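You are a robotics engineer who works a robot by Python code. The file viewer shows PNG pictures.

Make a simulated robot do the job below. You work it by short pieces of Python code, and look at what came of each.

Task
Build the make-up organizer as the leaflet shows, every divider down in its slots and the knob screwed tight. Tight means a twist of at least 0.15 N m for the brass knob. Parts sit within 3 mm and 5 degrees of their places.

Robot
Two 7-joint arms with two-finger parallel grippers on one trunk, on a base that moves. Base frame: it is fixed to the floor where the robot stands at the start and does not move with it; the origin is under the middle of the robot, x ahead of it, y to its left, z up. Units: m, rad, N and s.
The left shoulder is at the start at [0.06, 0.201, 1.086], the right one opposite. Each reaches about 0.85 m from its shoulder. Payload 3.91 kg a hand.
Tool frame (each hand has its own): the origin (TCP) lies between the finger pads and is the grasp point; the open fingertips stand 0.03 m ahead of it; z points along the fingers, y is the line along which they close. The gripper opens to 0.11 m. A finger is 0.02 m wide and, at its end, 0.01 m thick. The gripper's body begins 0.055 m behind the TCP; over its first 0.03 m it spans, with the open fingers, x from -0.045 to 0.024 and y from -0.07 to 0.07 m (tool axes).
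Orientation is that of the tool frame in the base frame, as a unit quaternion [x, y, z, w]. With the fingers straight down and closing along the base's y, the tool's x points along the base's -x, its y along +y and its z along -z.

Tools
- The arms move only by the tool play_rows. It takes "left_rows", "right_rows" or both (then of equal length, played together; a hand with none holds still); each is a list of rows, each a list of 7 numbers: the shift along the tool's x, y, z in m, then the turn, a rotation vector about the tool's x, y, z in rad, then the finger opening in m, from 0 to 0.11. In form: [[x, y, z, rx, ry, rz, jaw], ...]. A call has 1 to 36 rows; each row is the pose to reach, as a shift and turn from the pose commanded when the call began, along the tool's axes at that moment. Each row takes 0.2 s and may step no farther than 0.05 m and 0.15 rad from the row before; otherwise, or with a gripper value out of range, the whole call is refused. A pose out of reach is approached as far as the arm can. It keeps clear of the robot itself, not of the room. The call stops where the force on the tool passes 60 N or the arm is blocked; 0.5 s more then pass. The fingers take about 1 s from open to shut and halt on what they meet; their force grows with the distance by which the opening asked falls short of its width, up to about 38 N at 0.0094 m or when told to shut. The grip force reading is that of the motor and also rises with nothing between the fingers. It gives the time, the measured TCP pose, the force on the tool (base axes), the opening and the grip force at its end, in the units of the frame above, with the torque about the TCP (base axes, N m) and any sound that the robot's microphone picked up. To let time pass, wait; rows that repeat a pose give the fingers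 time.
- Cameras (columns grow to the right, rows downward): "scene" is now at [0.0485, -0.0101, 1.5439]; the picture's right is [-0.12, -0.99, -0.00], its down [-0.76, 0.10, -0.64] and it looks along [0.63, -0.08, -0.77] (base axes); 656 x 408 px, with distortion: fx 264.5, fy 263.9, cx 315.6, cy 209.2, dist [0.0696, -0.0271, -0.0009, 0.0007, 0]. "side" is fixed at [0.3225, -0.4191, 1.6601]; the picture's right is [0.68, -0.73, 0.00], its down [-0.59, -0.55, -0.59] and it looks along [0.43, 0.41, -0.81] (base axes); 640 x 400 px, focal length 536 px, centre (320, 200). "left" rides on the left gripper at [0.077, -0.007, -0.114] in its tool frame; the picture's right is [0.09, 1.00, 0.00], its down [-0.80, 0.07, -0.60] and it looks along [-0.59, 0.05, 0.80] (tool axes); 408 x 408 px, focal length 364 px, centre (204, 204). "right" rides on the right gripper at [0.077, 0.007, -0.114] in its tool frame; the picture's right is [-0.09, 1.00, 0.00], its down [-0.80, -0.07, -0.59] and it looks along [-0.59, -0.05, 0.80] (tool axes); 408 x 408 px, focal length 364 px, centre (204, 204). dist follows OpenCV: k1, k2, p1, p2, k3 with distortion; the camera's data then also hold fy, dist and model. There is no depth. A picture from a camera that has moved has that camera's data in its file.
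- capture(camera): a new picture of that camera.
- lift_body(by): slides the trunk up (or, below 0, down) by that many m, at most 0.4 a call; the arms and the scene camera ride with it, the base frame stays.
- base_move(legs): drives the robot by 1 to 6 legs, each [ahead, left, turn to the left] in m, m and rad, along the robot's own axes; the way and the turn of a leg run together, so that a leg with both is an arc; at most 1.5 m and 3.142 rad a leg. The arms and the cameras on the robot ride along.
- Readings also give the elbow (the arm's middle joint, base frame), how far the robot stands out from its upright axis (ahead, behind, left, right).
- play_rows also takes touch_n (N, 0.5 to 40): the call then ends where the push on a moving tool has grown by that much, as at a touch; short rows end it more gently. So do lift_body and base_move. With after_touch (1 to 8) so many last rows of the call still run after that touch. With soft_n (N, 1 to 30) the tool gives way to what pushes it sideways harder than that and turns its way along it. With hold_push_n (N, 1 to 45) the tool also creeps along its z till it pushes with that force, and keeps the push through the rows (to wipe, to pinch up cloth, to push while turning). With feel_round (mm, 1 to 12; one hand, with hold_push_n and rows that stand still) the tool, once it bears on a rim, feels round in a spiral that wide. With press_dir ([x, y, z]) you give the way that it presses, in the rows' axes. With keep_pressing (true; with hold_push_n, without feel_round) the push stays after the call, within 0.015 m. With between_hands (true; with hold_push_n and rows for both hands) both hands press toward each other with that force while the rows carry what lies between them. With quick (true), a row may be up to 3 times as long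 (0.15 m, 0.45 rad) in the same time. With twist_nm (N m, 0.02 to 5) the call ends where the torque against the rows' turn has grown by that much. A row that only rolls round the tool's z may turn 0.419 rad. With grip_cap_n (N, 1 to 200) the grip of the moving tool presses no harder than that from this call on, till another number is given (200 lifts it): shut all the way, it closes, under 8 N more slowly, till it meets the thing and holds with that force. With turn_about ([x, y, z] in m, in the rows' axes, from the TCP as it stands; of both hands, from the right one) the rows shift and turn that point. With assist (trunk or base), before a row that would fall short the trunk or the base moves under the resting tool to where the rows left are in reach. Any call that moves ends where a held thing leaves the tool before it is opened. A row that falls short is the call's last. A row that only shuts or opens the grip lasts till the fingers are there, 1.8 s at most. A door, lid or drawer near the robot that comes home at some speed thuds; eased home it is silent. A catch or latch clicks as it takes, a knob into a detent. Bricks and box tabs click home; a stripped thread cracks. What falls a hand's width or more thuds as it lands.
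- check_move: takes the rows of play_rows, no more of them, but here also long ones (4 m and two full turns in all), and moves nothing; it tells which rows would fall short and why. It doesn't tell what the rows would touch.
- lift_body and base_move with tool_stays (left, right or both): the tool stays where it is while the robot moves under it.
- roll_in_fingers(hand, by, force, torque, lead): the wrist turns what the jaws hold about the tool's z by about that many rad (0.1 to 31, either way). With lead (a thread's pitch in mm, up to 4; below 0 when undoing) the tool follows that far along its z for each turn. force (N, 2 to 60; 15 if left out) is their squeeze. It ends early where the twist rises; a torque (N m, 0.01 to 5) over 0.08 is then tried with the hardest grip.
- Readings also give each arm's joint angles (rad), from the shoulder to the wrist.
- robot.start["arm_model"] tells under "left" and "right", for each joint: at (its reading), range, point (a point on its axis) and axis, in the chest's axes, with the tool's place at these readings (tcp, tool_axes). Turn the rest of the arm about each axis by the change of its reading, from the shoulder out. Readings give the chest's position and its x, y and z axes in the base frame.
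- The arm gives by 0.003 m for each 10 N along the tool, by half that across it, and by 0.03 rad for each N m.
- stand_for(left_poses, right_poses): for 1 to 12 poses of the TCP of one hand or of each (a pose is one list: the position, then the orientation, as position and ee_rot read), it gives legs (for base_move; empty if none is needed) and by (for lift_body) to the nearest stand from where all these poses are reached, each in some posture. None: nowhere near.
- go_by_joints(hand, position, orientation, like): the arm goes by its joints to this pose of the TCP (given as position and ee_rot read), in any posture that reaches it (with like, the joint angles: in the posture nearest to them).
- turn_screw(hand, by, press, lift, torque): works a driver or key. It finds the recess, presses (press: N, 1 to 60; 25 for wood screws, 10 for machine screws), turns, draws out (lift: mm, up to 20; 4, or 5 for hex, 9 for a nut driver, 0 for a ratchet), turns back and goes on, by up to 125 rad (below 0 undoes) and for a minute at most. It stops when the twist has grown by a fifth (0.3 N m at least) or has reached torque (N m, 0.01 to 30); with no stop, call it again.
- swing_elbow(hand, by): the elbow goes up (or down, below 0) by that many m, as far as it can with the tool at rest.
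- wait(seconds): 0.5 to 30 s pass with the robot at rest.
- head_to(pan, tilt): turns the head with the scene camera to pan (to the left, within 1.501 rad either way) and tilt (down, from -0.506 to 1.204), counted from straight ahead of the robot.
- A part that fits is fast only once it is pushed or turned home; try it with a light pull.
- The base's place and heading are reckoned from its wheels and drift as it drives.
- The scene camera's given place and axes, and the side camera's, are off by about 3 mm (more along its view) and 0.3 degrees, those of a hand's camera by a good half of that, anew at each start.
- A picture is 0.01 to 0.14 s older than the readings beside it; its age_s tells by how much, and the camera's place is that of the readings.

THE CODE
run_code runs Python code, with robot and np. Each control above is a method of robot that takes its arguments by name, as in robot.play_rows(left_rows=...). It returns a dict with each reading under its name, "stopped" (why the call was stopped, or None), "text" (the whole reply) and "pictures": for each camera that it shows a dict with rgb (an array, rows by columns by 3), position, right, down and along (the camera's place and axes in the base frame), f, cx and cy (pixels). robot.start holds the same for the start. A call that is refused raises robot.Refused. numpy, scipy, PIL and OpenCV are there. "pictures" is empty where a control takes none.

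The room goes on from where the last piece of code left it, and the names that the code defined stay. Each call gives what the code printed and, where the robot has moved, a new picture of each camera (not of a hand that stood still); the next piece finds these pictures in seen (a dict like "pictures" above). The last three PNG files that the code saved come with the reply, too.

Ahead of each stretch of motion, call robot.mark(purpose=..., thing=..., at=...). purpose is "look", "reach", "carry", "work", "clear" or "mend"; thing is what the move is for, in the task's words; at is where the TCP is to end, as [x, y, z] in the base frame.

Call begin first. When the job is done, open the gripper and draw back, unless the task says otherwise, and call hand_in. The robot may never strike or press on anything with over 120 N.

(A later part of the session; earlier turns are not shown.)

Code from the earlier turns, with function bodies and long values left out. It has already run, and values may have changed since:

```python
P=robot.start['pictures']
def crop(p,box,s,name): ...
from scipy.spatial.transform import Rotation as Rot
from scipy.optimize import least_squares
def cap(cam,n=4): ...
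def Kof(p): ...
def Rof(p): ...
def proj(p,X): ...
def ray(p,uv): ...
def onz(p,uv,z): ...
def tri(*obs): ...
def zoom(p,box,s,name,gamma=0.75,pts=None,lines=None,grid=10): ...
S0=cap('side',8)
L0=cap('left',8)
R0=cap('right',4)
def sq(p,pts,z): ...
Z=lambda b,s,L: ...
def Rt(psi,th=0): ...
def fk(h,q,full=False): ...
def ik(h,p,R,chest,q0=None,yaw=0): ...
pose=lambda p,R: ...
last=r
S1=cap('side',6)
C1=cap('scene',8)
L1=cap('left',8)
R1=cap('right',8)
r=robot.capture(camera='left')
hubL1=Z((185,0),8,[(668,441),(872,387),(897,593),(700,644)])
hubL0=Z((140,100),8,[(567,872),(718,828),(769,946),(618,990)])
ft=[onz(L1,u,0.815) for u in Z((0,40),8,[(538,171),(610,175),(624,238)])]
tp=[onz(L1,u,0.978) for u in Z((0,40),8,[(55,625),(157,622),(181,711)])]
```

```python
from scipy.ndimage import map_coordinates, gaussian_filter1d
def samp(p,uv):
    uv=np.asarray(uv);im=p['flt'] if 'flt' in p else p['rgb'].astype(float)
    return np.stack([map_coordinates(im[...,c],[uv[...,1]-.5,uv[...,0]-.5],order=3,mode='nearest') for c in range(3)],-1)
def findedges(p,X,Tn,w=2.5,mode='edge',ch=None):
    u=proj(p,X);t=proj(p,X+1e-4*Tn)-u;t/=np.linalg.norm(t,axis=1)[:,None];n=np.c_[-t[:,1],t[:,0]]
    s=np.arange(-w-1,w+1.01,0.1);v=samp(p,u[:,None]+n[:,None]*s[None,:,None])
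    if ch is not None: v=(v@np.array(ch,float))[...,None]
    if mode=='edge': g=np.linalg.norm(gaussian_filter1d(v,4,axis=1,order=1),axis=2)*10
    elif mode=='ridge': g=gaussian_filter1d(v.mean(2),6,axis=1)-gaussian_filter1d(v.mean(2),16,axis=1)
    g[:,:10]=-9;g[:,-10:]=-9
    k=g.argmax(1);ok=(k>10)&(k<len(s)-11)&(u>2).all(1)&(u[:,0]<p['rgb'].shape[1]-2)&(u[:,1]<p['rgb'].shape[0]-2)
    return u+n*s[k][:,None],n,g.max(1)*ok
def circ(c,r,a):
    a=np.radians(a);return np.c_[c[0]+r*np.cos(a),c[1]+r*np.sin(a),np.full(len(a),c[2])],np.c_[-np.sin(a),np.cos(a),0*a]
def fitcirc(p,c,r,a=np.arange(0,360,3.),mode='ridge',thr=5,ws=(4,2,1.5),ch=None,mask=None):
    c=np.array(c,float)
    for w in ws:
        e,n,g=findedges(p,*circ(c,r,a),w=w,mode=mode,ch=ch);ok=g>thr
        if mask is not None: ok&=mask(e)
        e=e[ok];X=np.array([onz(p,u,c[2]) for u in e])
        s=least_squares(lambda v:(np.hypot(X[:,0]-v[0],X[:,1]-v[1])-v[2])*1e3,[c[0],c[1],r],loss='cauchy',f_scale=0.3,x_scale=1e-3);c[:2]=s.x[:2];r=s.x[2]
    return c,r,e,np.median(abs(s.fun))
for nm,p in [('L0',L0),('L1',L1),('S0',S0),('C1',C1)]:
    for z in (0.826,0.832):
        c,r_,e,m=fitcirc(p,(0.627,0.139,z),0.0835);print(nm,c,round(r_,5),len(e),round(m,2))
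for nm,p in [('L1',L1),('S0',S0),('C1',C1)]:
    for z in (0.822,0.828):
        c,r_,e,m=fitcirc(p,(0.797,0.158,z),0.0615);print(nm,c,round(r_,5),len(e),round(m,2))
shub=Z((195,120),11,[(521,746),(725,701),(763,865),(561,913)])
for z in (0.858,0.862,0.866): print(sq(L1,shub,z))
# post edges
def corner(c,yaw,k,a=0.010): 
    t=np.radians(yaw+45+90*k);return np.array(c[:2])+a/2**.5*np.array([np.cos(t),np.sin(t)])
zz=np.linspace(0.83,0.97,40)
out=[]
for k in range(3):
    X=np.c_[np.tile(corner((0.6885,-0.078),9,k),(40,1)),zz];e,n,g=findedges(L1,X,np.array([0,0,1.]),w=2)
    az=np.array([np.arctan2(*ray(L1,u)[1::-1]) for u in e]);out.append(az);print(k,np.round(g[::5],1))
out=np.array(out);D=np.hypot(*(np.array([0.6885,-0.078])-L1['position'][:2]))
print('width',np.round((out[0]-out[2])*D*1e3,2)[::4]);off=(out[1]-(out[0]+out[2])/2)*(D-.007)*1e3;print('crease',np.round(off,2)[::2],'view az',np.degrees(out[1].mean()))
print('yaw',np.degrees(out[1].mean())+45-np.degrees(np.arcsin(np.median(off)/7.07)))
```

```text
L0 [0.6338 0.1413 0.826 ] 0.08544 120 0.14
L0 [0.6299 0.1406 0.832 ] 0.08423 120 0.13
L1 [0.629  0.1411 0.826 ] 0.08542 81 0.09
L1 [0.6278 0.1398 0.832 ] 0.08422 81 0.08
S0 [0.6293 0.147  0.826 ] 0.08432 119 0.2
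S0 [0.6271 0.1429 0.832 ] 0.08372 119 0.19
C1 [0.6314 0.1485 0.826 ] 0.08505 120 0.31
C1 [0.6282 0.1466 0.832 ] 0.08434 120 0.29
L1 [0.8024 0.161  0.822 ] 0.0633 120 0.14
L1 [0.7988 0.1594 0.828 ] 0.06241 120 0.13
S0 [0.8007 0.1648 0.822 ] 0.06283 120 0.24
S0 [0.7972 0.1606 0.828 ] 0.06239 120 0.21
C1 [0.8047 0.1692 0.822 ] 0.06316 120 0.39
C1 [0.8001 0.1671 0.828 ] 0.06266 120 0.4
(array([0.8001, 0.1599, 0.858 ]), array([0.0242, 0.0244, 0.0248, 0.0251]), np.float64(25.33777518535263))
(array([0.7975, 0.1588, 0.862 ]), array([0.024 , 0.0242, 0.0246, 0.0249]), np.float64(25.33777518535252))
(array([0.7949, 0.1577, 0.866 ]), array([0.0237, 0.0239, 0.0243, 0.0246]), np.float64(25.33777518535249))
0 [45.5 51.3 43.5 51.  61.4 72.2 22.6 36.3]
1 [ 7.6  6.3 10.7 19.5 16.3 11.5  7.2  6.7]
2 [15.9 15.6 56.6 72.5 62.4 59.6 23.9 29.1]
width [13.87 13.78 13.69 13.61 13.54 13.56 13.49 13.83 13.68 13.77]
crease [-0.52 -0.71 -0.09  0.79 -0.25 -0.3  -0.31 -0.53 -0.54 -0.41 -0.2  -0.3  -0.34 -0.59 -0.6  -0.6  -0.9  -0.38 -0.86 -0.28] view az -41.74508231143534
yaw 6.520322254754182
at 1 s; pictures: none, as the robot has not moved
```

```python
from scipy.interpolate import PchipInterpolator
from scipy.spatial.transform import Slerp
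def rd(r,h): return np.array(r[h+'_position']),Rot.from_quat(r[h+'_ee_rot']).as_matrix()
CMD={h:list(rd(last,h))+[0.11] for h in('left','right')};LOG=[]
def path(h,wps,v=0.04,w=0.13,n=None):
    p0,R0_,j0=CMD[h];Ps=[p0];Rs=[R0_];Js=[j0]
    for p,R,j in wps:
        Ps.append(np.array(p,float) if p is not None else Ps[-1]);Rs.append(R if R is not None else Rs[-1]);Js.append(j if j is not None else Js[-1])
    d=[max(np.linalg.norm(Ps[i+1]-Ps[i])/v,Rot.from_matrix(Rs[i+1]@Rs[i].T).magnitude()/w,0.3) for i in range(len(wps))]
    s=np.r_[0,np.cumsum(d)];fp=PchipInterpolator(s,np.array(Ps));fr=Slerp(s,Rot.from_matrix(Rs))
    N=n or max(1,int(np.ceil(s[-1]*1.15)))
    while True:
        k=np.arange(N)+.5;sp=np.minimum(1,np.minimum(k,N-k)/2.0+0.15);u=np.minimum(np.cumsum(sp)/sp.sum()*s[-1],s[-1])
        P_=fp(u);R_=fr(u);pp=np.vstack([p0,P_]);rr=Rot.concatenate([Rot.from_matrix(R0_),R_])
        if np.linalg.norm(np.diff(pp,axis=0),axis=1).max()<0.049 and (rr[1:]*rr[:-1].inv()).magnitude().max()<0.146: break
        N+=1
    return [(P_[i],R_[i].as_matrix(),float(np.interp(u[i],s,Js))) for i in range(N)]
def torows(h,pts):
    p0,R0_,_=CMD[h];return [[float(x) for x in np.r_[R0_.T@(p-p0),Rot.from_matrix(R0_.T@R).as_rotvec(),j]] for p,R,j in pts]
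def ang(R):
    y=R[:,1];psi=np.degrees(np.arctan2(y[0],-y[1]))%360;return np.round([psi,np.degrees(np.arctan2(-R[2,0],-R[2,2])),np.degrees(np.arcsin(y[2]))],2)
def rep(r,hs):
    for h in hs:
        p,R=rd(r,h);print(h,'t',r['time'],'p',p,'ang',ang(R),'err',np.round((p-CMD[h][0])*1e3,1),np.round(Rot.from_matrix(R@CMD[h][1].T).as_rotvec()*1e3,1),'F',r[h+'_wrist_force'],'T',r[h+'_torque'],'open',r[h+'_opening'],r[h+'_finger_force'])
    ex=[l for l in r['text'].split('\n') if not l.startswith(('time','left_p','left_e','left_w','left_t','left_o','left_f','left_j','right_p','right_e','right_w','right_t','right_o','right_f','right_j','trunk','robot x','stands','chest','head'))]
    if ex or r['stopped']: print('  >>',r['stopped'],ex)
def play(PT,**kw):
    global last
    N=len(next(iter(PT.values())));m=int(np.ceil(N/36));sz=int(np.ceil(N/m))
    for a in range(0,N,sz):
        r=robot.play_rows(**{h+'_rows':torows(h,PT[h][a:a+sz]) for h in PT},**kw);last=r
        for h in PT: CMD[h]=list(PT[h][a:a+sz][-1])
        rep(r,PT)
        for h in PT:
            if r['stopped'] or 'hold_push_n' in kw or 'soft_n' in kw: CMD[h][0]=rd(r,h)[0]
            if r['stopped'] and Rot.from_matrix(rd(r,h)[1]@CMD[h][1].T).magnitude()>0.02: CMD[h][1]=rd(r,h)[1]
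            LOG.append((h,list(CMD[h]),rd(r,h),r['stopped']))
        if r['stopped']: break
    return r
def plan(left=None,right=None,v=0.04,w=0.13,n=None,hold=0):
    W={h:x for h,x in(('left',left),('right',right)) if x}
    N=max(len(path(h,W[h],v,w,n)) for h in W)
    while True:
        PT={h:path(h,W[h],v,w,N) for h in W};M=max(len(x) for x in PT.values())
        if M==N:break
        N=M
    return {h:x+[x[-1]]*hold for h,x in PT.items()}
def go(left=None,right=None,v=0.04,w=0.13,n=None,hold=0,**kw): return play(plan(left,right,v,w,n,hold),**kw)
def chk(left=None,right=None):
    PT=plan(left,right);N=len(next(iter(PT.values())));idx=np.unique(np.linspace(0,N-1,min(N,36)).round().astype(int))
    print('check:',robot.check_move(**{h+'_rows':torows(h,[PT[h][i] for i in idx]) for h in PT})['text'])
def jaw(h,j,**kw): return play({h:[(CMD[h][0],CMD[h][1],j)]},**kw)
UP=np.array([0,0,1.])
Rg=Rt(295.2,-30);G=np.array([0.6268,0.139,0.886]);Tg=G-0.016*Rg[:,2]
pre=Tg+UP*0.05-Rg[:,2]*0.01
chk(left=[(pre,Rg,0.05),(Tg,Rg,0.05)])
robot.mark(purpose='reach',thing='large tray',at=list(Tg))
r=go(left=[((0.615,0.13,1.03),Rt(262,-21),0.07),(pre,Rg,0.05)]);print(r['left_joint angles'])
L2=cap('left',6);zoom(L2,(0,0,408,260),3.4,'a.png',grid=20)
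```

```text
check: every row is in reach
left t 6.7 p [0.6192 0.1507 0.9616] ang [295.18 -30.2   -0.23] err [-2.1 -0.1  3.1] [-1.4 -5.1 -0.3] F [0.4, -0.2, 0.5] T [-0.01, -0.02, -0.02] open 0.049 0.1
  >> None ["left joints allow a turn about the tool's z of: [5.76, -2.094]"]
[-0.014, 0.431, -0.218, 1.981, 0.461, 0.635, 1.354]
at 7 s; pictures: scene, left, side, a.png
```

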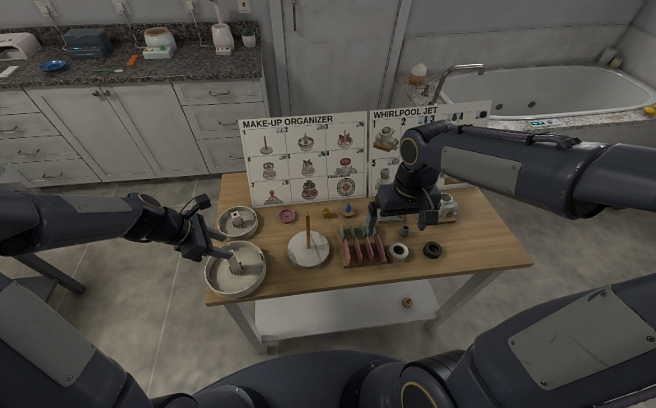

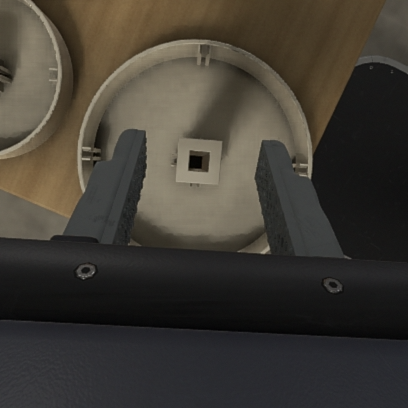

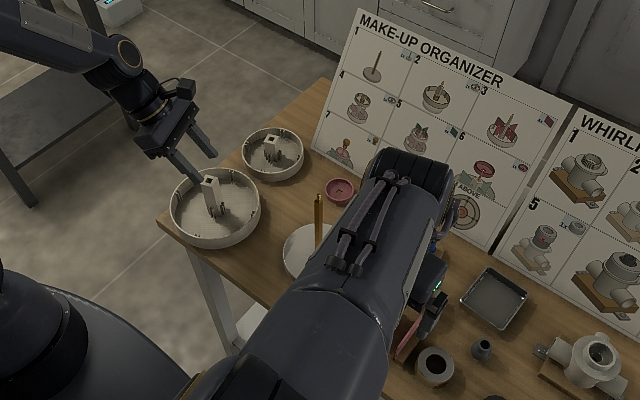

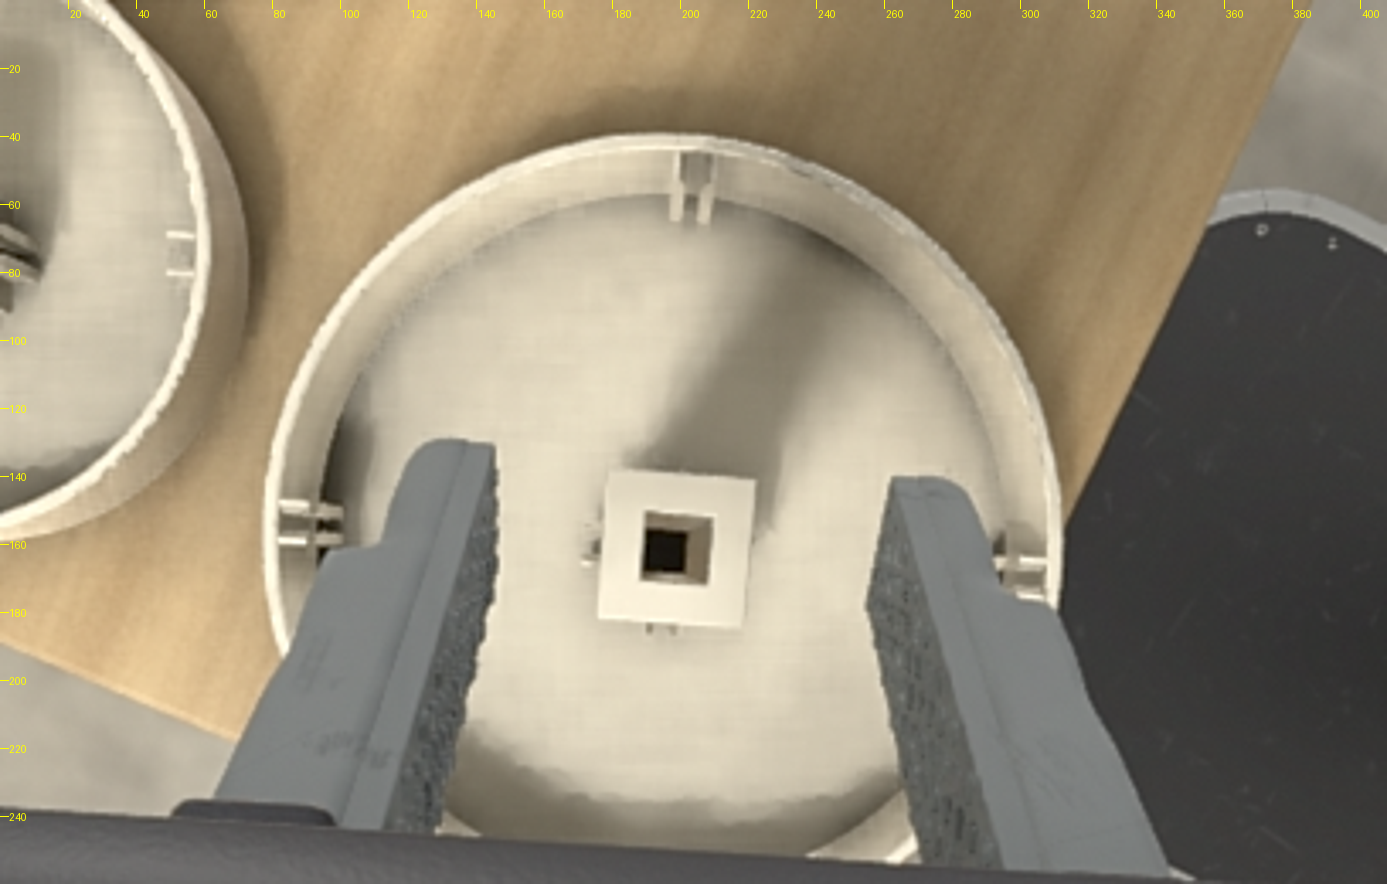

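```python
def fitsq(p,c,a,yaw,ws=(4,2,1.2),fr=0.7,sides=range(4),thr=2):
    c=np.array(c,float)
    for w in ws:
        E=[]
        for k in sides:
            t=np.radians(yaw+90*k);n=np.array([np.cos(t),np.sin(t),0]);tt=np.array([-n[1],n[0],0])
            X=c+n*a/2+tt*np.linspace(-fr,fr,15)[:,None]*a/2;e,_,g=findedges(p,X,tt,w=w)
            E+=[(k,*onz(p,u,c[2])[:2]) for u in e[g>thr]]
        E=np.array(E)
        def f(v):
            t=np.radians(v[3]+90*E[:,0]);return ((E[:,1]-v[0])*np.cos(t)+(E[:,2]-v[1])*np.sin(t)-v[2]/2)*1e3
        s=least_squares(f,[c[0],c[1],a,yaw],loss='cauchy',f_scale=0.2,x_scale=[1e-3,1e-3,1e-3,1]);c[:2]=s.x[:2];a,yaw=s.x[2:]
    return c,round(a,5),round(yaw,2),len(E),round(np.median(abs(s.fun)),3)
print(fitsq(L2,(0.6268,0.139,0.9),0.024,25));print(fitsq(L2,(0.6268,0.139,0.9),0.011,25))
print(fitsq(L1,(0.6268,0.139,0.9),0.024,25));print(fitsq(L1,(0.6268,0.139,0.9),0.011,25))
c,r_,e,m=fitcirc(L2,(0.627,0.139,0.836),0.0835,a=np.arange(200,390,2.));print(c,r_,m)
sl=[onz(L2,u,0.836) for u in Z((0,0),3.4,[(290,503),(288,541),(1034,563),(1032,600),(676,160),(713,162)])];print(np.array(sl))
d=(sl[0]+sl[1]-sl[2]-sl[3]);print(np.degrees(np.arctan2(d[1],d[0])))
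p,R=rd(last,'left')
def mount(pic,r,h):
    p,R=rd(r,h);return R.T@(pic['position']-p),Rof(pic)@R
print(mount(L2,last,'left'));print(mount(L0,robot.start,'left'));print(mount(last['pictures']['left'],last,'left') if 'left' in last['pictures'] else None)
print(L1['position'],L2['position'],seen['left']['position'])
tips=np.array([[x,y*0.0245,0.03] for x in(-.01,.01) for y in(-1,1)])
print(proj(L2,p+tips@R.T))
zoom(L2,(120,115,290,200),8,'a.png',pts=proj(L2,p+tips@R.T))
```

```text
(array([0.6269, 0.1371, 0.9   ]), np.float64(0.02348), np.float64(23.87), 40, np.float64(0.086))
(array([0.627 , 0.1368, 0.9   ]), np.float64(0.01087), np.float64(24.72), 27, np.float64(0.05))
(array([0.6268, 0.1393, 0.9   ]), np.float64(0.02367), np.float64(25.03), 59, np.float64(0.089))
(array([0.6269, 0.1391, 0.9   ]), np.float64(0.01071), np.float64(24.94), 60, np.float64(0.091))
[0.6243 0.1424 0.836 ] 0.08336921067902046 0.09619435155300282
[[0.6975 0.1727 0.836 ]
 [0.6942 0.1799 0.836 ]
 [0.5548 0.1065 0.836 ]
 [0.5511 0.1134 0.836 ]
 [0.6617 0.0728 0.836 ]
 [0.6549 0.0694 0.836 ]]
24.90024716678006
(array([ 0.0759, -0.0072, -0.1147]), array([[ 0.087 ,  0.9962, -0.0022],
       [-0.8012,  0.0687, -0.5944],
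       [-0.592 ,  0.0535,  0.8042]]))
(array([ 0.0766, -0.0055, -0.1139]), array([[ 0.0866,  0.9962,  0.0006],
       [-0.8004,  0.0699, -0.5954],
       [-0.5932,  0.0511,  0.8034]]))
None
[0.5448 0.0497 1.2492] [0.6286 0.1464 1.0989] [0.6286 0.1464 1.0989]
[[149.2931 163.769 ]
 [255.3022 171.6431]
 [149.1993 122.9294]
 [263.203  132.0791]]
at 7 s; pictures: a.png
```

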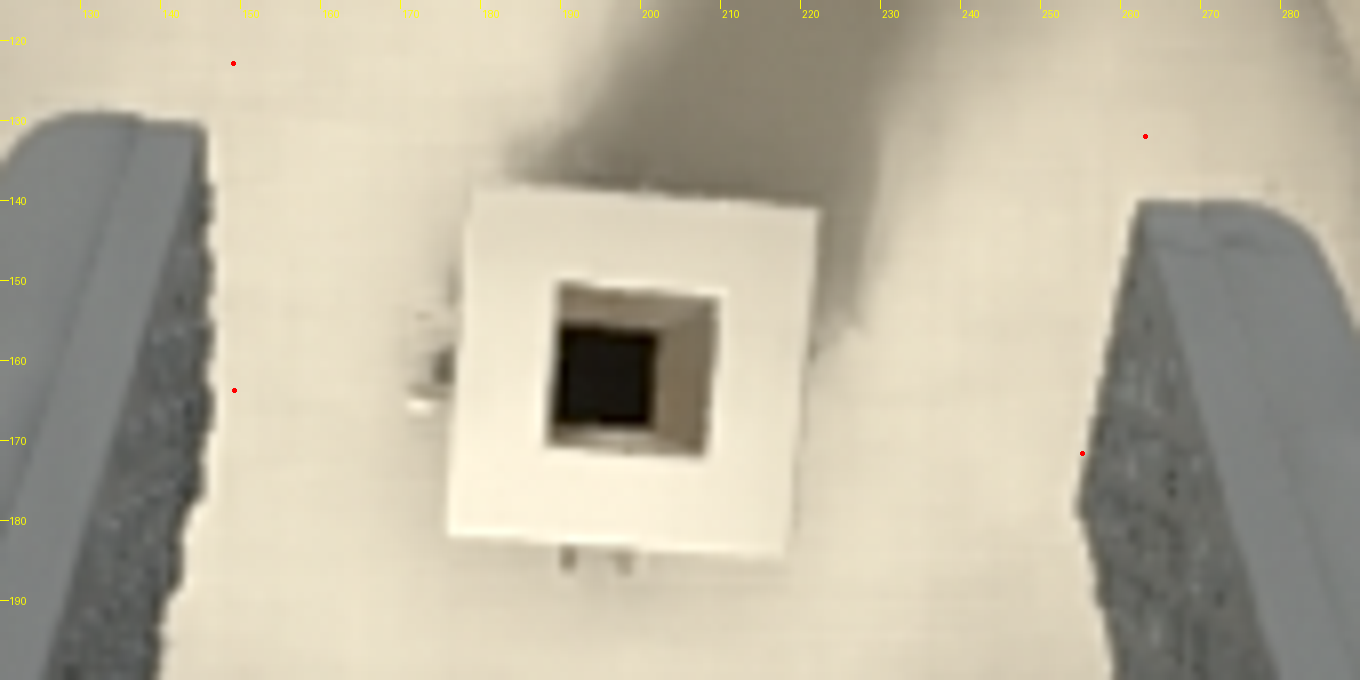

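```python
c0=onz(L2,(198.8,161.3),0.9);print(c0, onz(L2,(195,162.3),0.8), 'nadir',proj(L2,L2['position']-UP))
print(fitsq(L2,c0,0.024,25));print(fitsq(L2,c0,0.011,25))
print(last['pictures'].keys(),L2['along'],L2['right'])
print(mount(L0,robot.start,'left')[0],mount(P['left'],robot.start,'left')[0],mount(R0,robot.start,'right'))
r1={'left_position':[0.6207,0.0641,1.1328],'left_ee_rot':[-0.043,0.999,0.001,-0.002],'right_position':[0.5932,-0.2744,1.0672],'right_ee_rot':[-0.042,0.999,0.0,-0.001]}
print(mount(L1,r1,'left'),mount(R1,r1,'right'))
r=robot.check_move(left_rows=[[0,0,0,0,0,0,0.05]]);print(r.keys())
r=robot.capture(camera='right');print(r.keys(),r['pictures']['right']['position'],R1['position'],r['pictures']['right']['along'],R1['along'])
print(robot.capture(camera='scene')['pictures']['scene']['position'],C1['position'],last['chest position'],last['chest axes'],last['right_position'],last['right_ee_rot'],last['robot x, y, heading'])
```

```text
[0.6244 0.1427 0.9   ] [0.6246 0.143  0.8   ] nadir [[188.7261 163.528 ]]
(array([0.6244, 0.1428, 0.9   ]), np.float64(0.02374), np.float64(24.94), 60, np.float64(0.089))
(array([0.6242, 0.1427, 0.9   ]), np.float64(0.01101), np.float64(24.25), 60, np.float64(0.053))
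dict_keys([]) [-0.0904  0.0759 -0.993 ] [-0.8702 -0.4911  0.0417]
[ 0.0766 -0.0055 -0.1139] [ 0.0766 -0.0055 -0.1139] (array([ 0.077 ,  0.0076, -0.1132]), array([[-0.0848,  0.9964, -0.0011],
       [-0.8014, -0.0689, -0.5941],
       [-0.592 , -0.0495,  0.8044]]))
(array([ 0.0773, -0.0076, -0.1161]), array([[ 0.0842,  0.9964,  0.0004],
       [-0.8008,  0.0679, -0.595 ],
       [-0.5929,  0.0498,  0.8037]])) (array([ 0.0769,  0.005 , -0.1139]), array([[-0.0886,  0.9961, -0.0025],
       [-0.8024, -0.0729, -0.5923],
       [-0.5902, -0.0504,  0.8057]]))
dict_keys(['stopped', 'text', 'every row is in reach', 'pictures'])
dict_keys(['stopped', 'text', 'taken', 'pictures']) [ 0.5148 -0.2736  1.1826] [ 0.5164 -0.2759  1.1813] [ 0.5922 -0.0024 -0.8058] [ 0.5907 -0.0008 -0.8068]
[ 0.2439 -0.0758  1.5439] [ 0.2489 -0.0775  1.5437] [0.1958, -0.0706, 1.0856] [[0.9965, 0.0837, -0.0014], [-0.0837, 0.9965, 0.0], [0.0014, 0.0001, 1.0]] [0.5909, -0.2744, 1.0679] [-0.042, 0.999, -0.001, 0.0] [0.1954, -0.0723, 0.083]
at 7 s; pictures: scene, side
```

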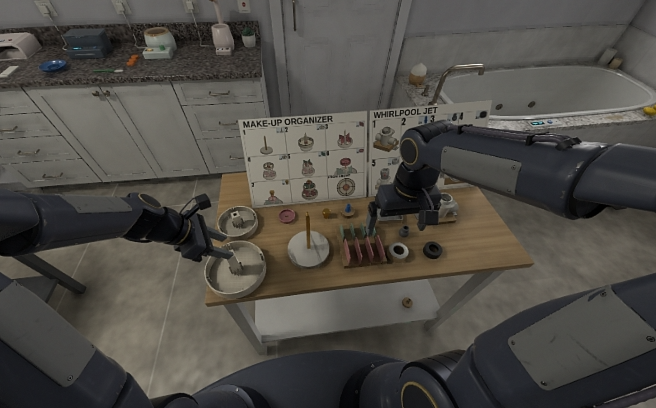

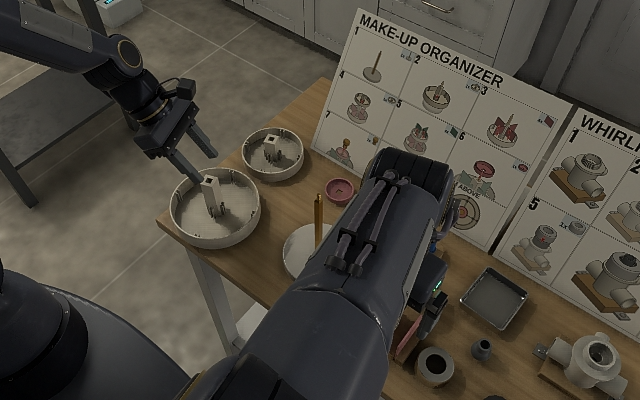

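```python
def nomM(sg):
    a=np.radians(5)*sg;Rz=Rot.from_euler('z',-a).as_matrix();t=np.radians(36.46)
    return Rz@np.array([0.077,0,-0.114]),np.array([[0,1,0],[-np.cos(t),0,-np.sin(t)],[-np.sin(t),0,np.cos(t)]])@Rz.T
NOM={'left':nomM(1),'right':nomM(-1)};print(NOM)
MNT={'left':(NOM['left'][0]+NOM['left'][1].T@np.array([0.0011,-0.0028,0]),NOM['left'][1]),'right':NOM['right']}
def toolof(pic,h):
    t,Rc=NOM[h];R=Rof(pic).T@Rc;return pic['position']-R@t,R
def setpose(pic,h,p,R):
    q=dict(pic);t,Rc=MNT[h];q['position']=p+R@t;q['right'],q['down'],q['along']=Rc@R.T;q['tool']=(p,R);return q
def avgpose(L): return np.mean([x[0] for x in L],0),Rot.from_matrix([x[1] for x in L]).mean().as_matrix()
def fkw(r,h):
    Rc=np.array(r['chest axes']).T;a,b=fk(h,r[h+'_joint angles']);return np.array([0.1958,-0.0712,1.0857])+Rc@a,Rc@b
VIEWS=[]
def view(h,n=6):
    pic=cap(h,n);tp=toolof(pic,h);q=setpose(pic,h,*CMD[h][:2]);q['meas']=[tp,rd(last,h),fkw(last,h)];q['raw']=pic;q['h']=h;q['open']=last[h+'_opening'];VIEWS.append(q)
    print('view',len(VIEWS)-1,' pic/read/fk - cmd:',*[str(np.round((m[0]-CMD[h][0])*1e3,1))+str(np.round(Rot.from_matrix(m[1]@CMD[h][1].T).as_rotvec()*1e3,1)) for m in q['meas']])
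    return q
print(toolof(L2,'left')[0],rd(last,'left')[0],fkw(last,'left')[0])
CMD['left'][:2]=avgpose([toolof(L2,'left'),rd(last,'left')])
CMD['right'][:2]=avgpose([toolof(r['pictures']['right'],'right'),rd(last,'right')])
V=view('left');c=fitsq(V,onz(V,(198.8,161.3),0.9),0.024,25);print(c)
Rg=Rt(294.9,-30);G=c[0]-UP*0.014;Tg=G-0.016*Rg[:,2]
robot.mark(purpose='reach',thing='large tray',at=list(Tg))
r=go(left=[(Tg,Rg,0.036)],v=0.02)
V=view('left');print(fitsq(V,c[0],0.024,25));zoom(V,(100,90,310,230),6,'a.png')
```

```text
{'left': (array([ 0.0767, -0.0067, -0.114 ]), array([[ 0.0872,  0.9962,  0.    ],
       [-0.8012,  0.0701, -0.5943],
       [-0.592 ,  0.0518,  0.8043]])), 'right': (array([ 0.0767,  0.0067, -0.114 ]), array([[-0.0872,  0.9962,  0.    ],
       [-0.8012, -0.0701, -0.5943],
       [-0.592 , -0.0518,  0.8043]]))}
[0.619  0.1518 0.9618] [0.6192 0.1507 0.9616] [0.6178 0.1502 0.9619]
view 0  pic/read/fk - cmd: [-0.1  0.5  0.1][-0.4  0.8 -0.6] [ 0.1 -0.5 -0.1][ 0.4 -0.8  0.6] [-1.3 -1.1  0.2][-0.4 -2.6 -0.9]
(array([0.625 , 0.1393, 0.9   ]), np.float64(0.02369), np.float64(24.99), 60, np.float64(0.095))
left t 7.9 p [0.62   0.1459 0.8998] ang [294.85 -30.12   0.01] err [-1.6 -0.6 -0.1] [-2.  -0.8 -0.8] F [-0.2, -0.6, -0.1] T [0.03, 0.01, 0.01] open 0.0361 0.1
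  >> None ["left joints allow a turn about the tool's z of: [5.585, -2.269]"]
view 1  pic/read/fk - cmd: [-1.9 -0.8  0.4][-1.8  1.7  1.4] [-1.6 -0.6 -0.1][-2.  -0.8 -0.8] [-2.4 -1.4 -0.1][-4.2 -0.1  0.5]
(array([0.6249, 0.139 , 0.9   ]), np.float64(0.0237), np.float64(25.0), 59, np.float64(0.066))
at 8 s; pictures: scene, left, side, a.png
```

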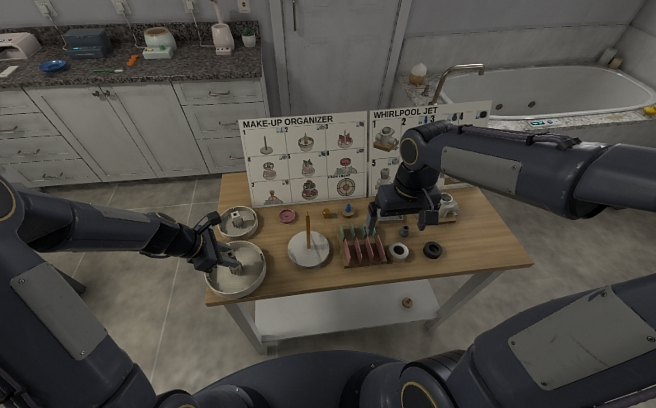

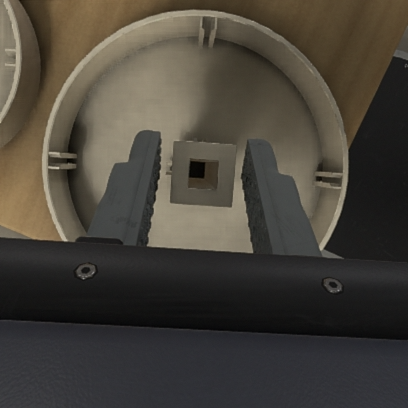

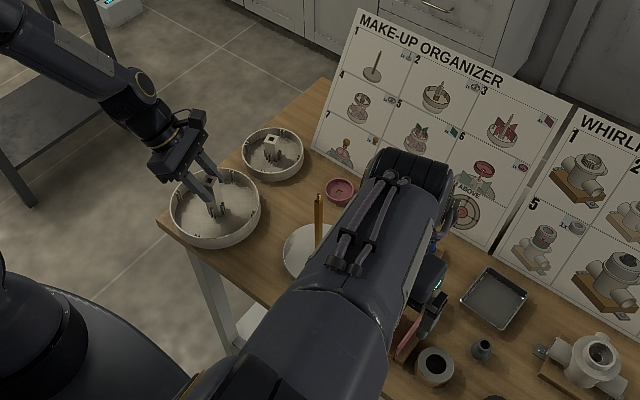

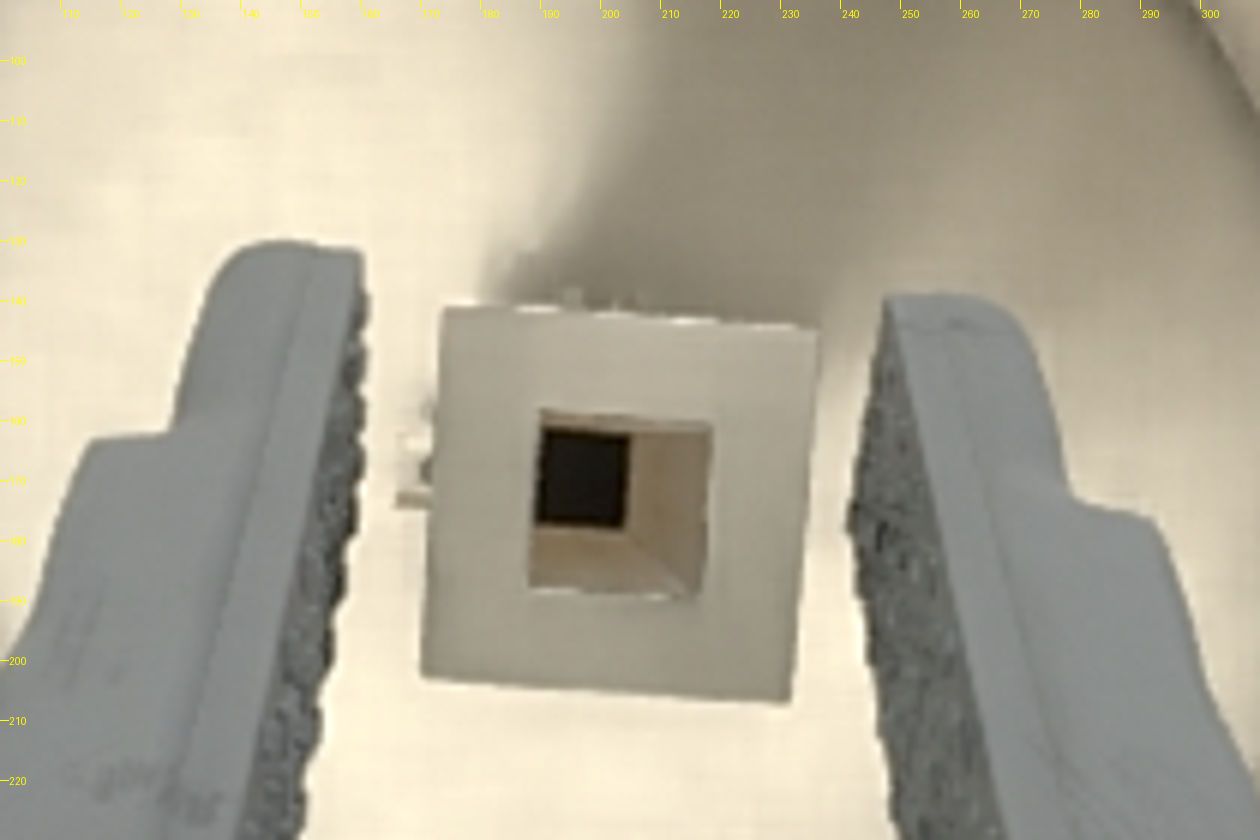

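```python
r=jaw('left',0.0)
V=view('left');hb=fitsq(V,c[0],0.024,25);print(hb)
p,R=CMD['left'][:2];hub_t=R.T@(hb[0]-p)
POST=np.array([0.6867,-0.078,0.997]);PY=7.5
Rp=Rt(270+PY,-30);top=np.array([POST[0],POST[1],0.9+0.213])-Rp@hub_t
robot.mark(purpose='carry',thing='large tray',at=list(top-UP*0.197))
def mid(a,b,f,z): m=a+(b-a)*f;m[2]=z;return m
r=go(left=[(p+UP*0.05,R,0),(mid(p,top,0.2,p[2]+0.17),Rt(289,-30),0),(mid(p,top,0.55,p[2]+0.224),Rt(283,-30),0),(top,Rp,0)],v=0.035)
V=view('left');zoom(V,(150,120,260,225),10,'a.png');S=cap('side',4);zoom(S,(250,90,390,240),7,'b.png')
```

```text
left t 8.7 p [0.6199 0.146  0.9002] ang [294.83 -30.18   0.1 ] err [-1.7 -0.5  0.3] [-3.6  0.3 -1.2] F [0.7, 0.4, 0.1] T [-0.07, -0.08, 0.02] open 0.0238 38.2
  >> None ['left_mean force: [-0.03, 0.11, 0.0]', 'right_mean force: [-0.28, -0.46, -0.19]', "left joints allow a turn about the tool's z of: [5.585, -2.269]"]
view 2  pic/read/fk - cmd: [-2.  -0.6  0.8][-1.5  2.5  1.8] [-1.7 -0.5  0.3][-3.6  0.3 -1.2] [-2.2 -1.5  0.7][-3.  -1.4 -1.3]
(array([0.6249, 0.1388, 0.9   ]), np.float64(0.02349), np.float64(24.98), 57, np.float64(0.097))
left t 12.5 p [ 0.6862 -0.069   1.1122] ang [277.33 -29.79   0.19] err [ 0.3  0.7 -0.7] [ 3.2  3.7 -2.9] F [0.6, -0.4, -1.9] T [-0.01, -0.02, 0.03] open 0.0238 37.7
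  >> None ["left joints allow a turn about the tool's z of: [5.76, -1.396]"]
view 3  pic/read/fk - cmd: [-0.5 -0.2  0.4][ 2.3  4.  -5.1] [ 0.3  0.7 -0.7][ 3.2  3.7 -2.9] [-2.2 -0.2  1. ][ 1.5  0.4 -4.8]
at 12 s; pictures: scene, left, side, a.png, b.png
```

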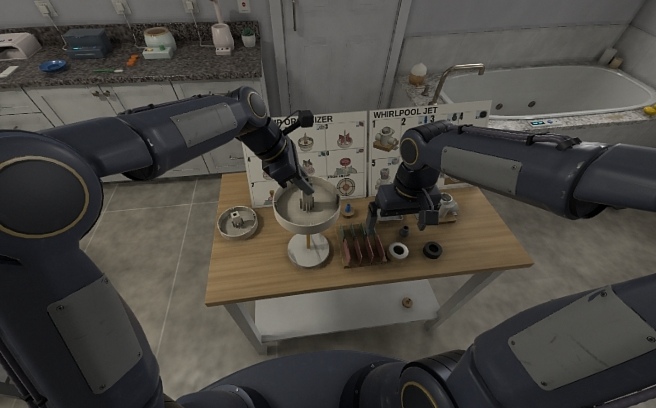

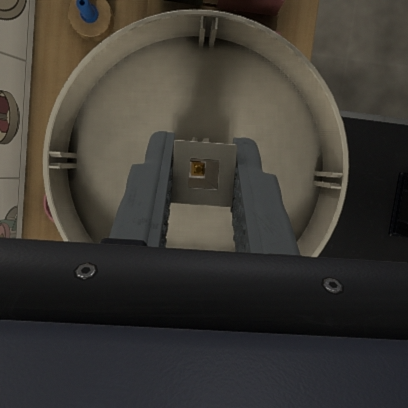

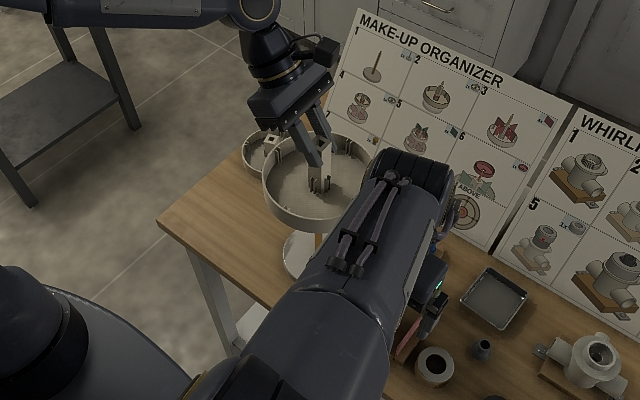

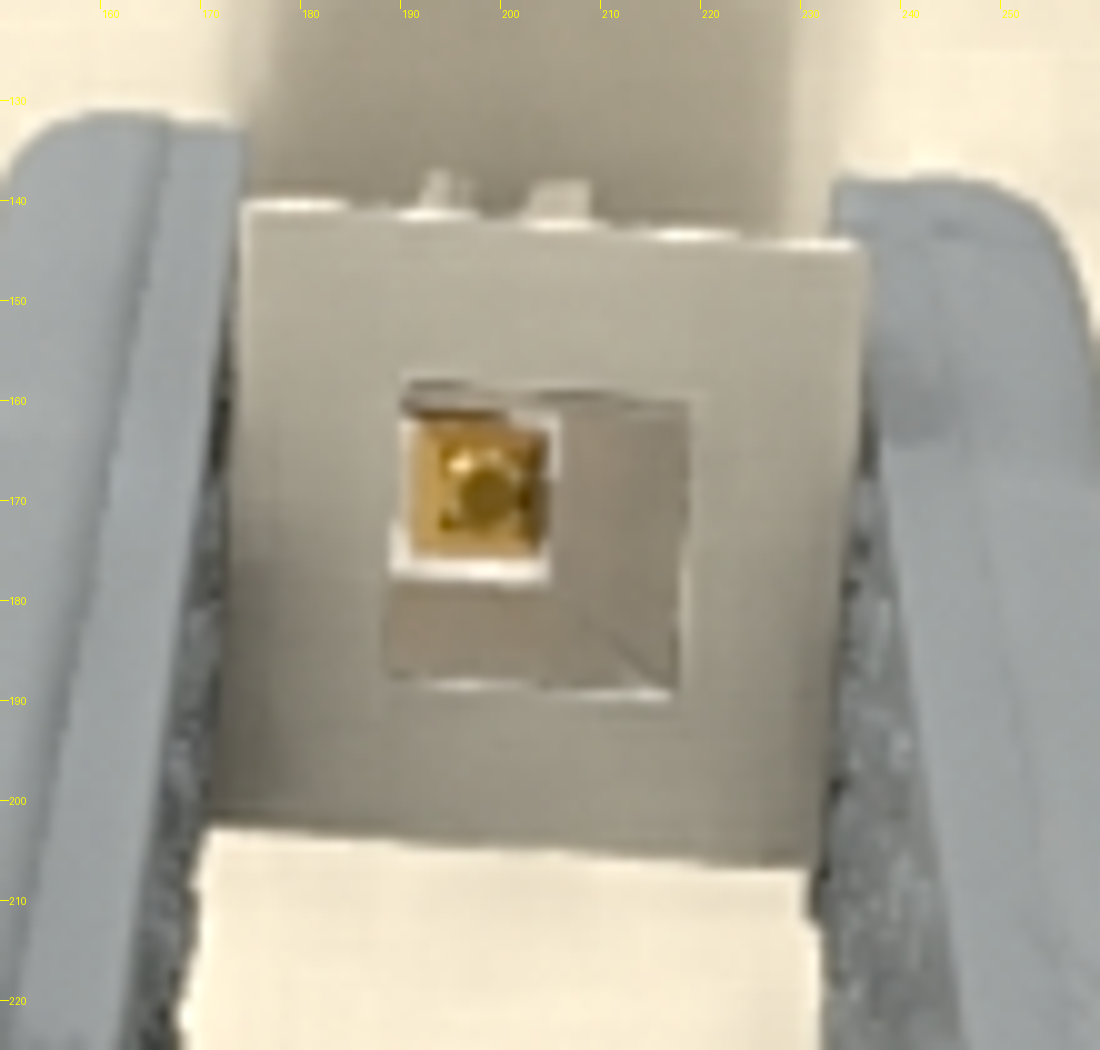

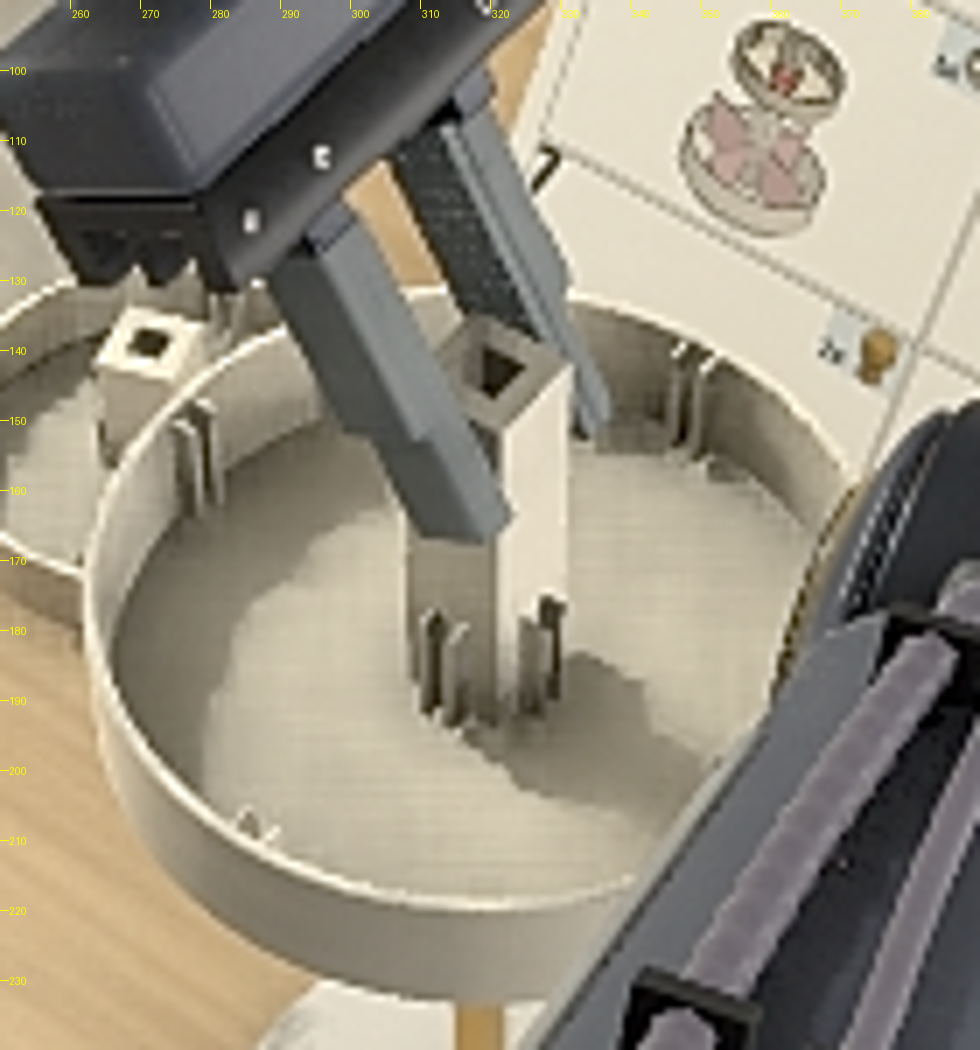

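```python
tip=onz(V,(198.8,169.3),0.997);hbm=onz(V,(197.4,169.6),1.011);print(tip,hbm,tip-hbm)
print(fitsq(V,onz(V,(198,169),0.978),0.010,7.5,ws=(1.2,1,0.8),fr=0.75))
print(fitsq(VIEWS[2],onz(VIEWS[2],(197.4,169.6),0.8),0.011,25,ws=(1.5,1,0.8),fr=0.75),fitsq(V,onz(V,(203.5,173.5),1.113),0.0237,7.5))
zoom(V,(184,155,214,185),30,'a.png',grid=2)
```

```text
[ 0.685  -0.0778  0.997 ] [ 0.6863 -0.0776  1.011 ] [-0.0013 -0.0002 -0.014 ]
(array([ 0.685 , -0.0775,  0.978 ]), np.float64(0.01006), np.float64(9.49), 59, np.float64(0.047))
(array([0.6247, 0.1392, 0.8   ]), np.float64(0.0106), np.float64(25.64), 45, np.float64(0.033)) (array([ 0.6868, -0.078 ,  1.113 ]), np.float64(0.02357), np.float64(7.43), 51, np.float64(0.106))
at 12 s; pictures: a.png
```

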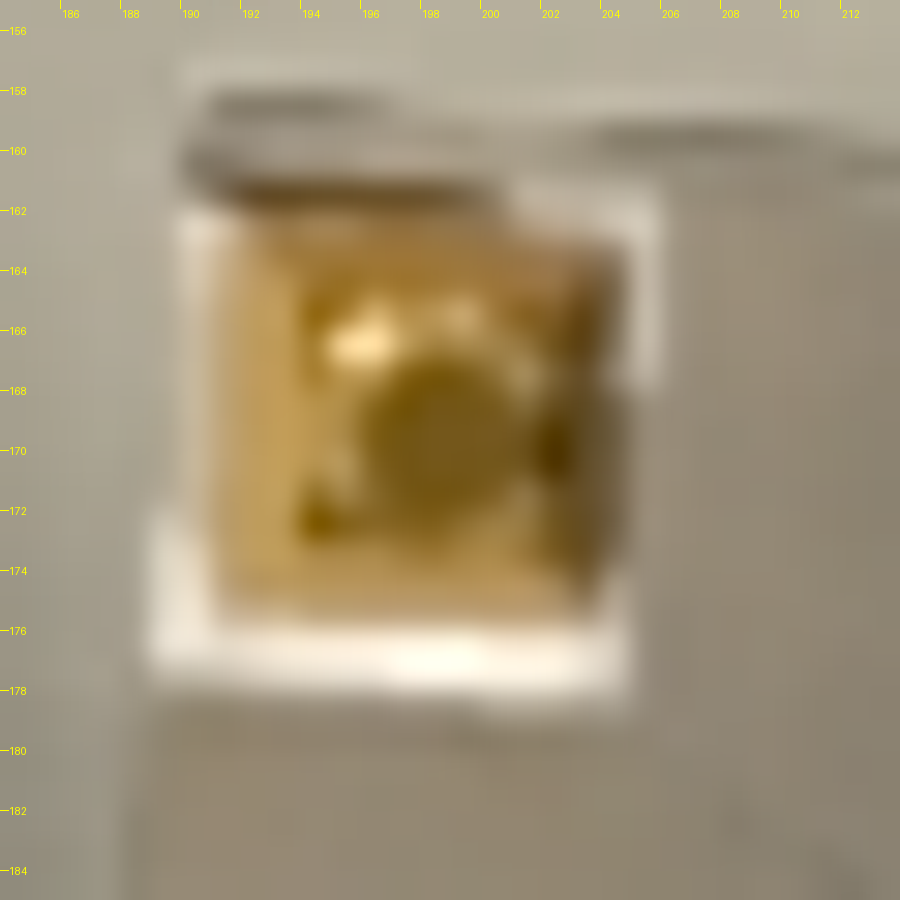

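```python
PY=8.8;Rp=Rt(270+PY,-30);ax=np.array([0.6854,-0.078,0])
hp=lambda z:ax+UP*z-Rp@hub_t
r=go(left=[(hp(1.102),Rp,0),(hp(1.03),Rp,0)],v=0.007,touch_n=6)
V=view('left',3);zoom(V,(150,120,260,225),8,'a.png')
```

```text
left t 16.3 p [ 0.6854 -0.0693  1.029 ] ang [278.71 -29.64   0.38] err [ 1.   0.4 -0.9] [ 5.2  7.4 -1.6] F [-1.1, 1.3, -0.8] T [0.03, 0.05, -0.01] open 0.0238 38.3
  >> None ["left joints allow a turn about the tool's z of: [5.76, -1.571]"]
view 4  pic/read/fk - cmd: [-0.3 -0.1 -2.2][ 6.   7.6 -2.7] [ 1.   0.4 -0.9][ 5.2  7.4 -1.6] [-1.7 -0.4  0.3][ 3.7  4.2 -4.2]
at 16 s; pictures: scene, left, side, a.png
```

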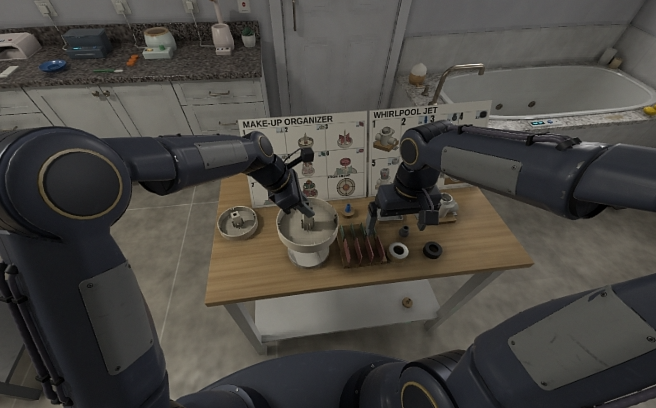

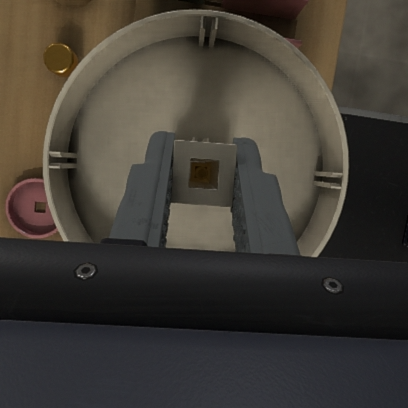

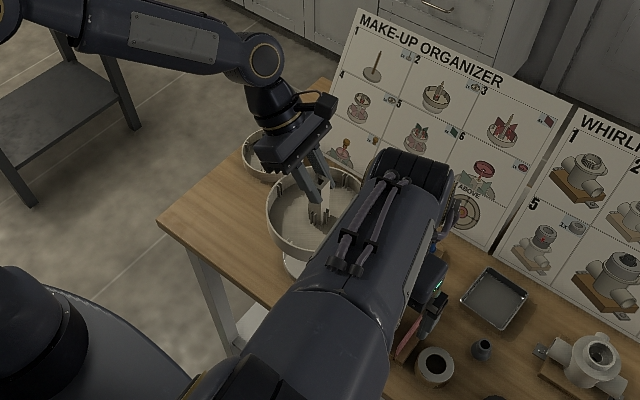

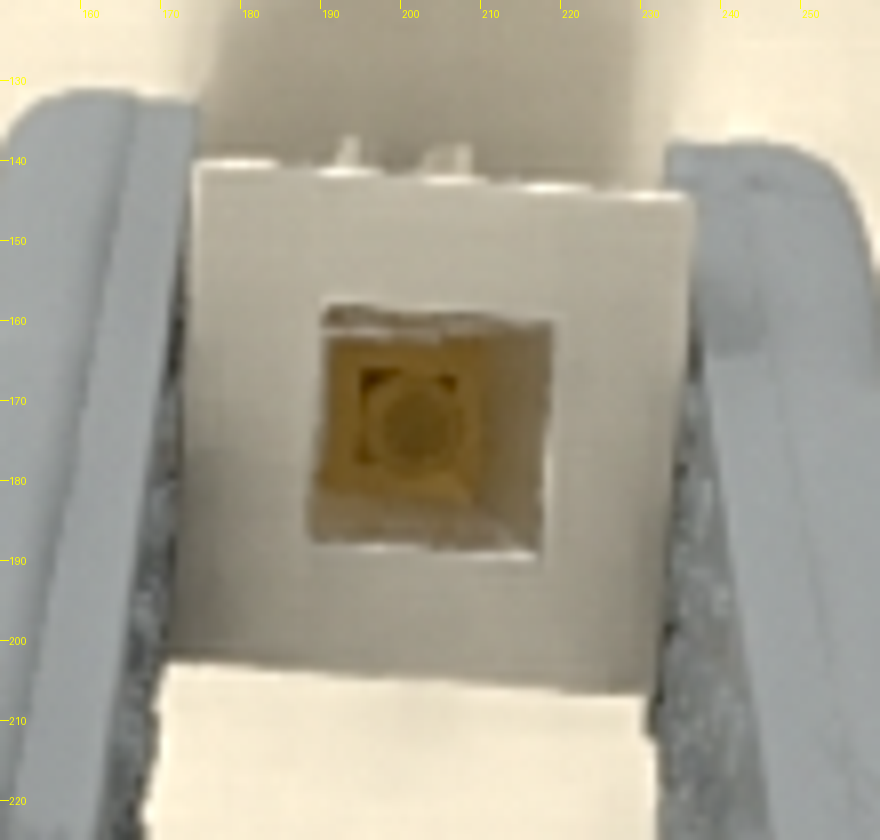

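```python
ax=np.array([0.6851,-0.0776,0])
r=go(left=[(hp(0.912),Rp,0)],v=0.006,touch_n=6)
V=view('left',3);zoom(V,(130,110,290,250),6,'a.png')
```

```text
left t 21.7 p [ 0.6846 -0.0695  0.9204] ang [278.73 -29.72   0.3 ] err [ 0.5 -0.2  8.5] [ 3.9  6.  -1.2] F [-0.2, 0.6, -2.0] T [0.0, -0.01, 0.0] open 0.0238 37.5
  >> stopped in row 23 (left hand): the force on the tool changed by as much as was asked; the commanded pose now lies on the row's line, as far along as the tool got ["left joints allow a turn about the tool's z of: [5.76, -1.745]", "stopped in row 23 (left hand): the force on the tool changed by as much as was asked; the commanded pose now lies on the row's line, as far along as the tool got"]
view 5  pic/read/fk - cmd: [-1.7  0.3  0.6][ 4.4  6.  -2.9] [0. 0. 0.][ 3.9  6.  -1.2] [-3.   0.2  0.2][ 4.4  7.6 -4. ]
at 22 s; pictures: scene, left, side, a.png
```

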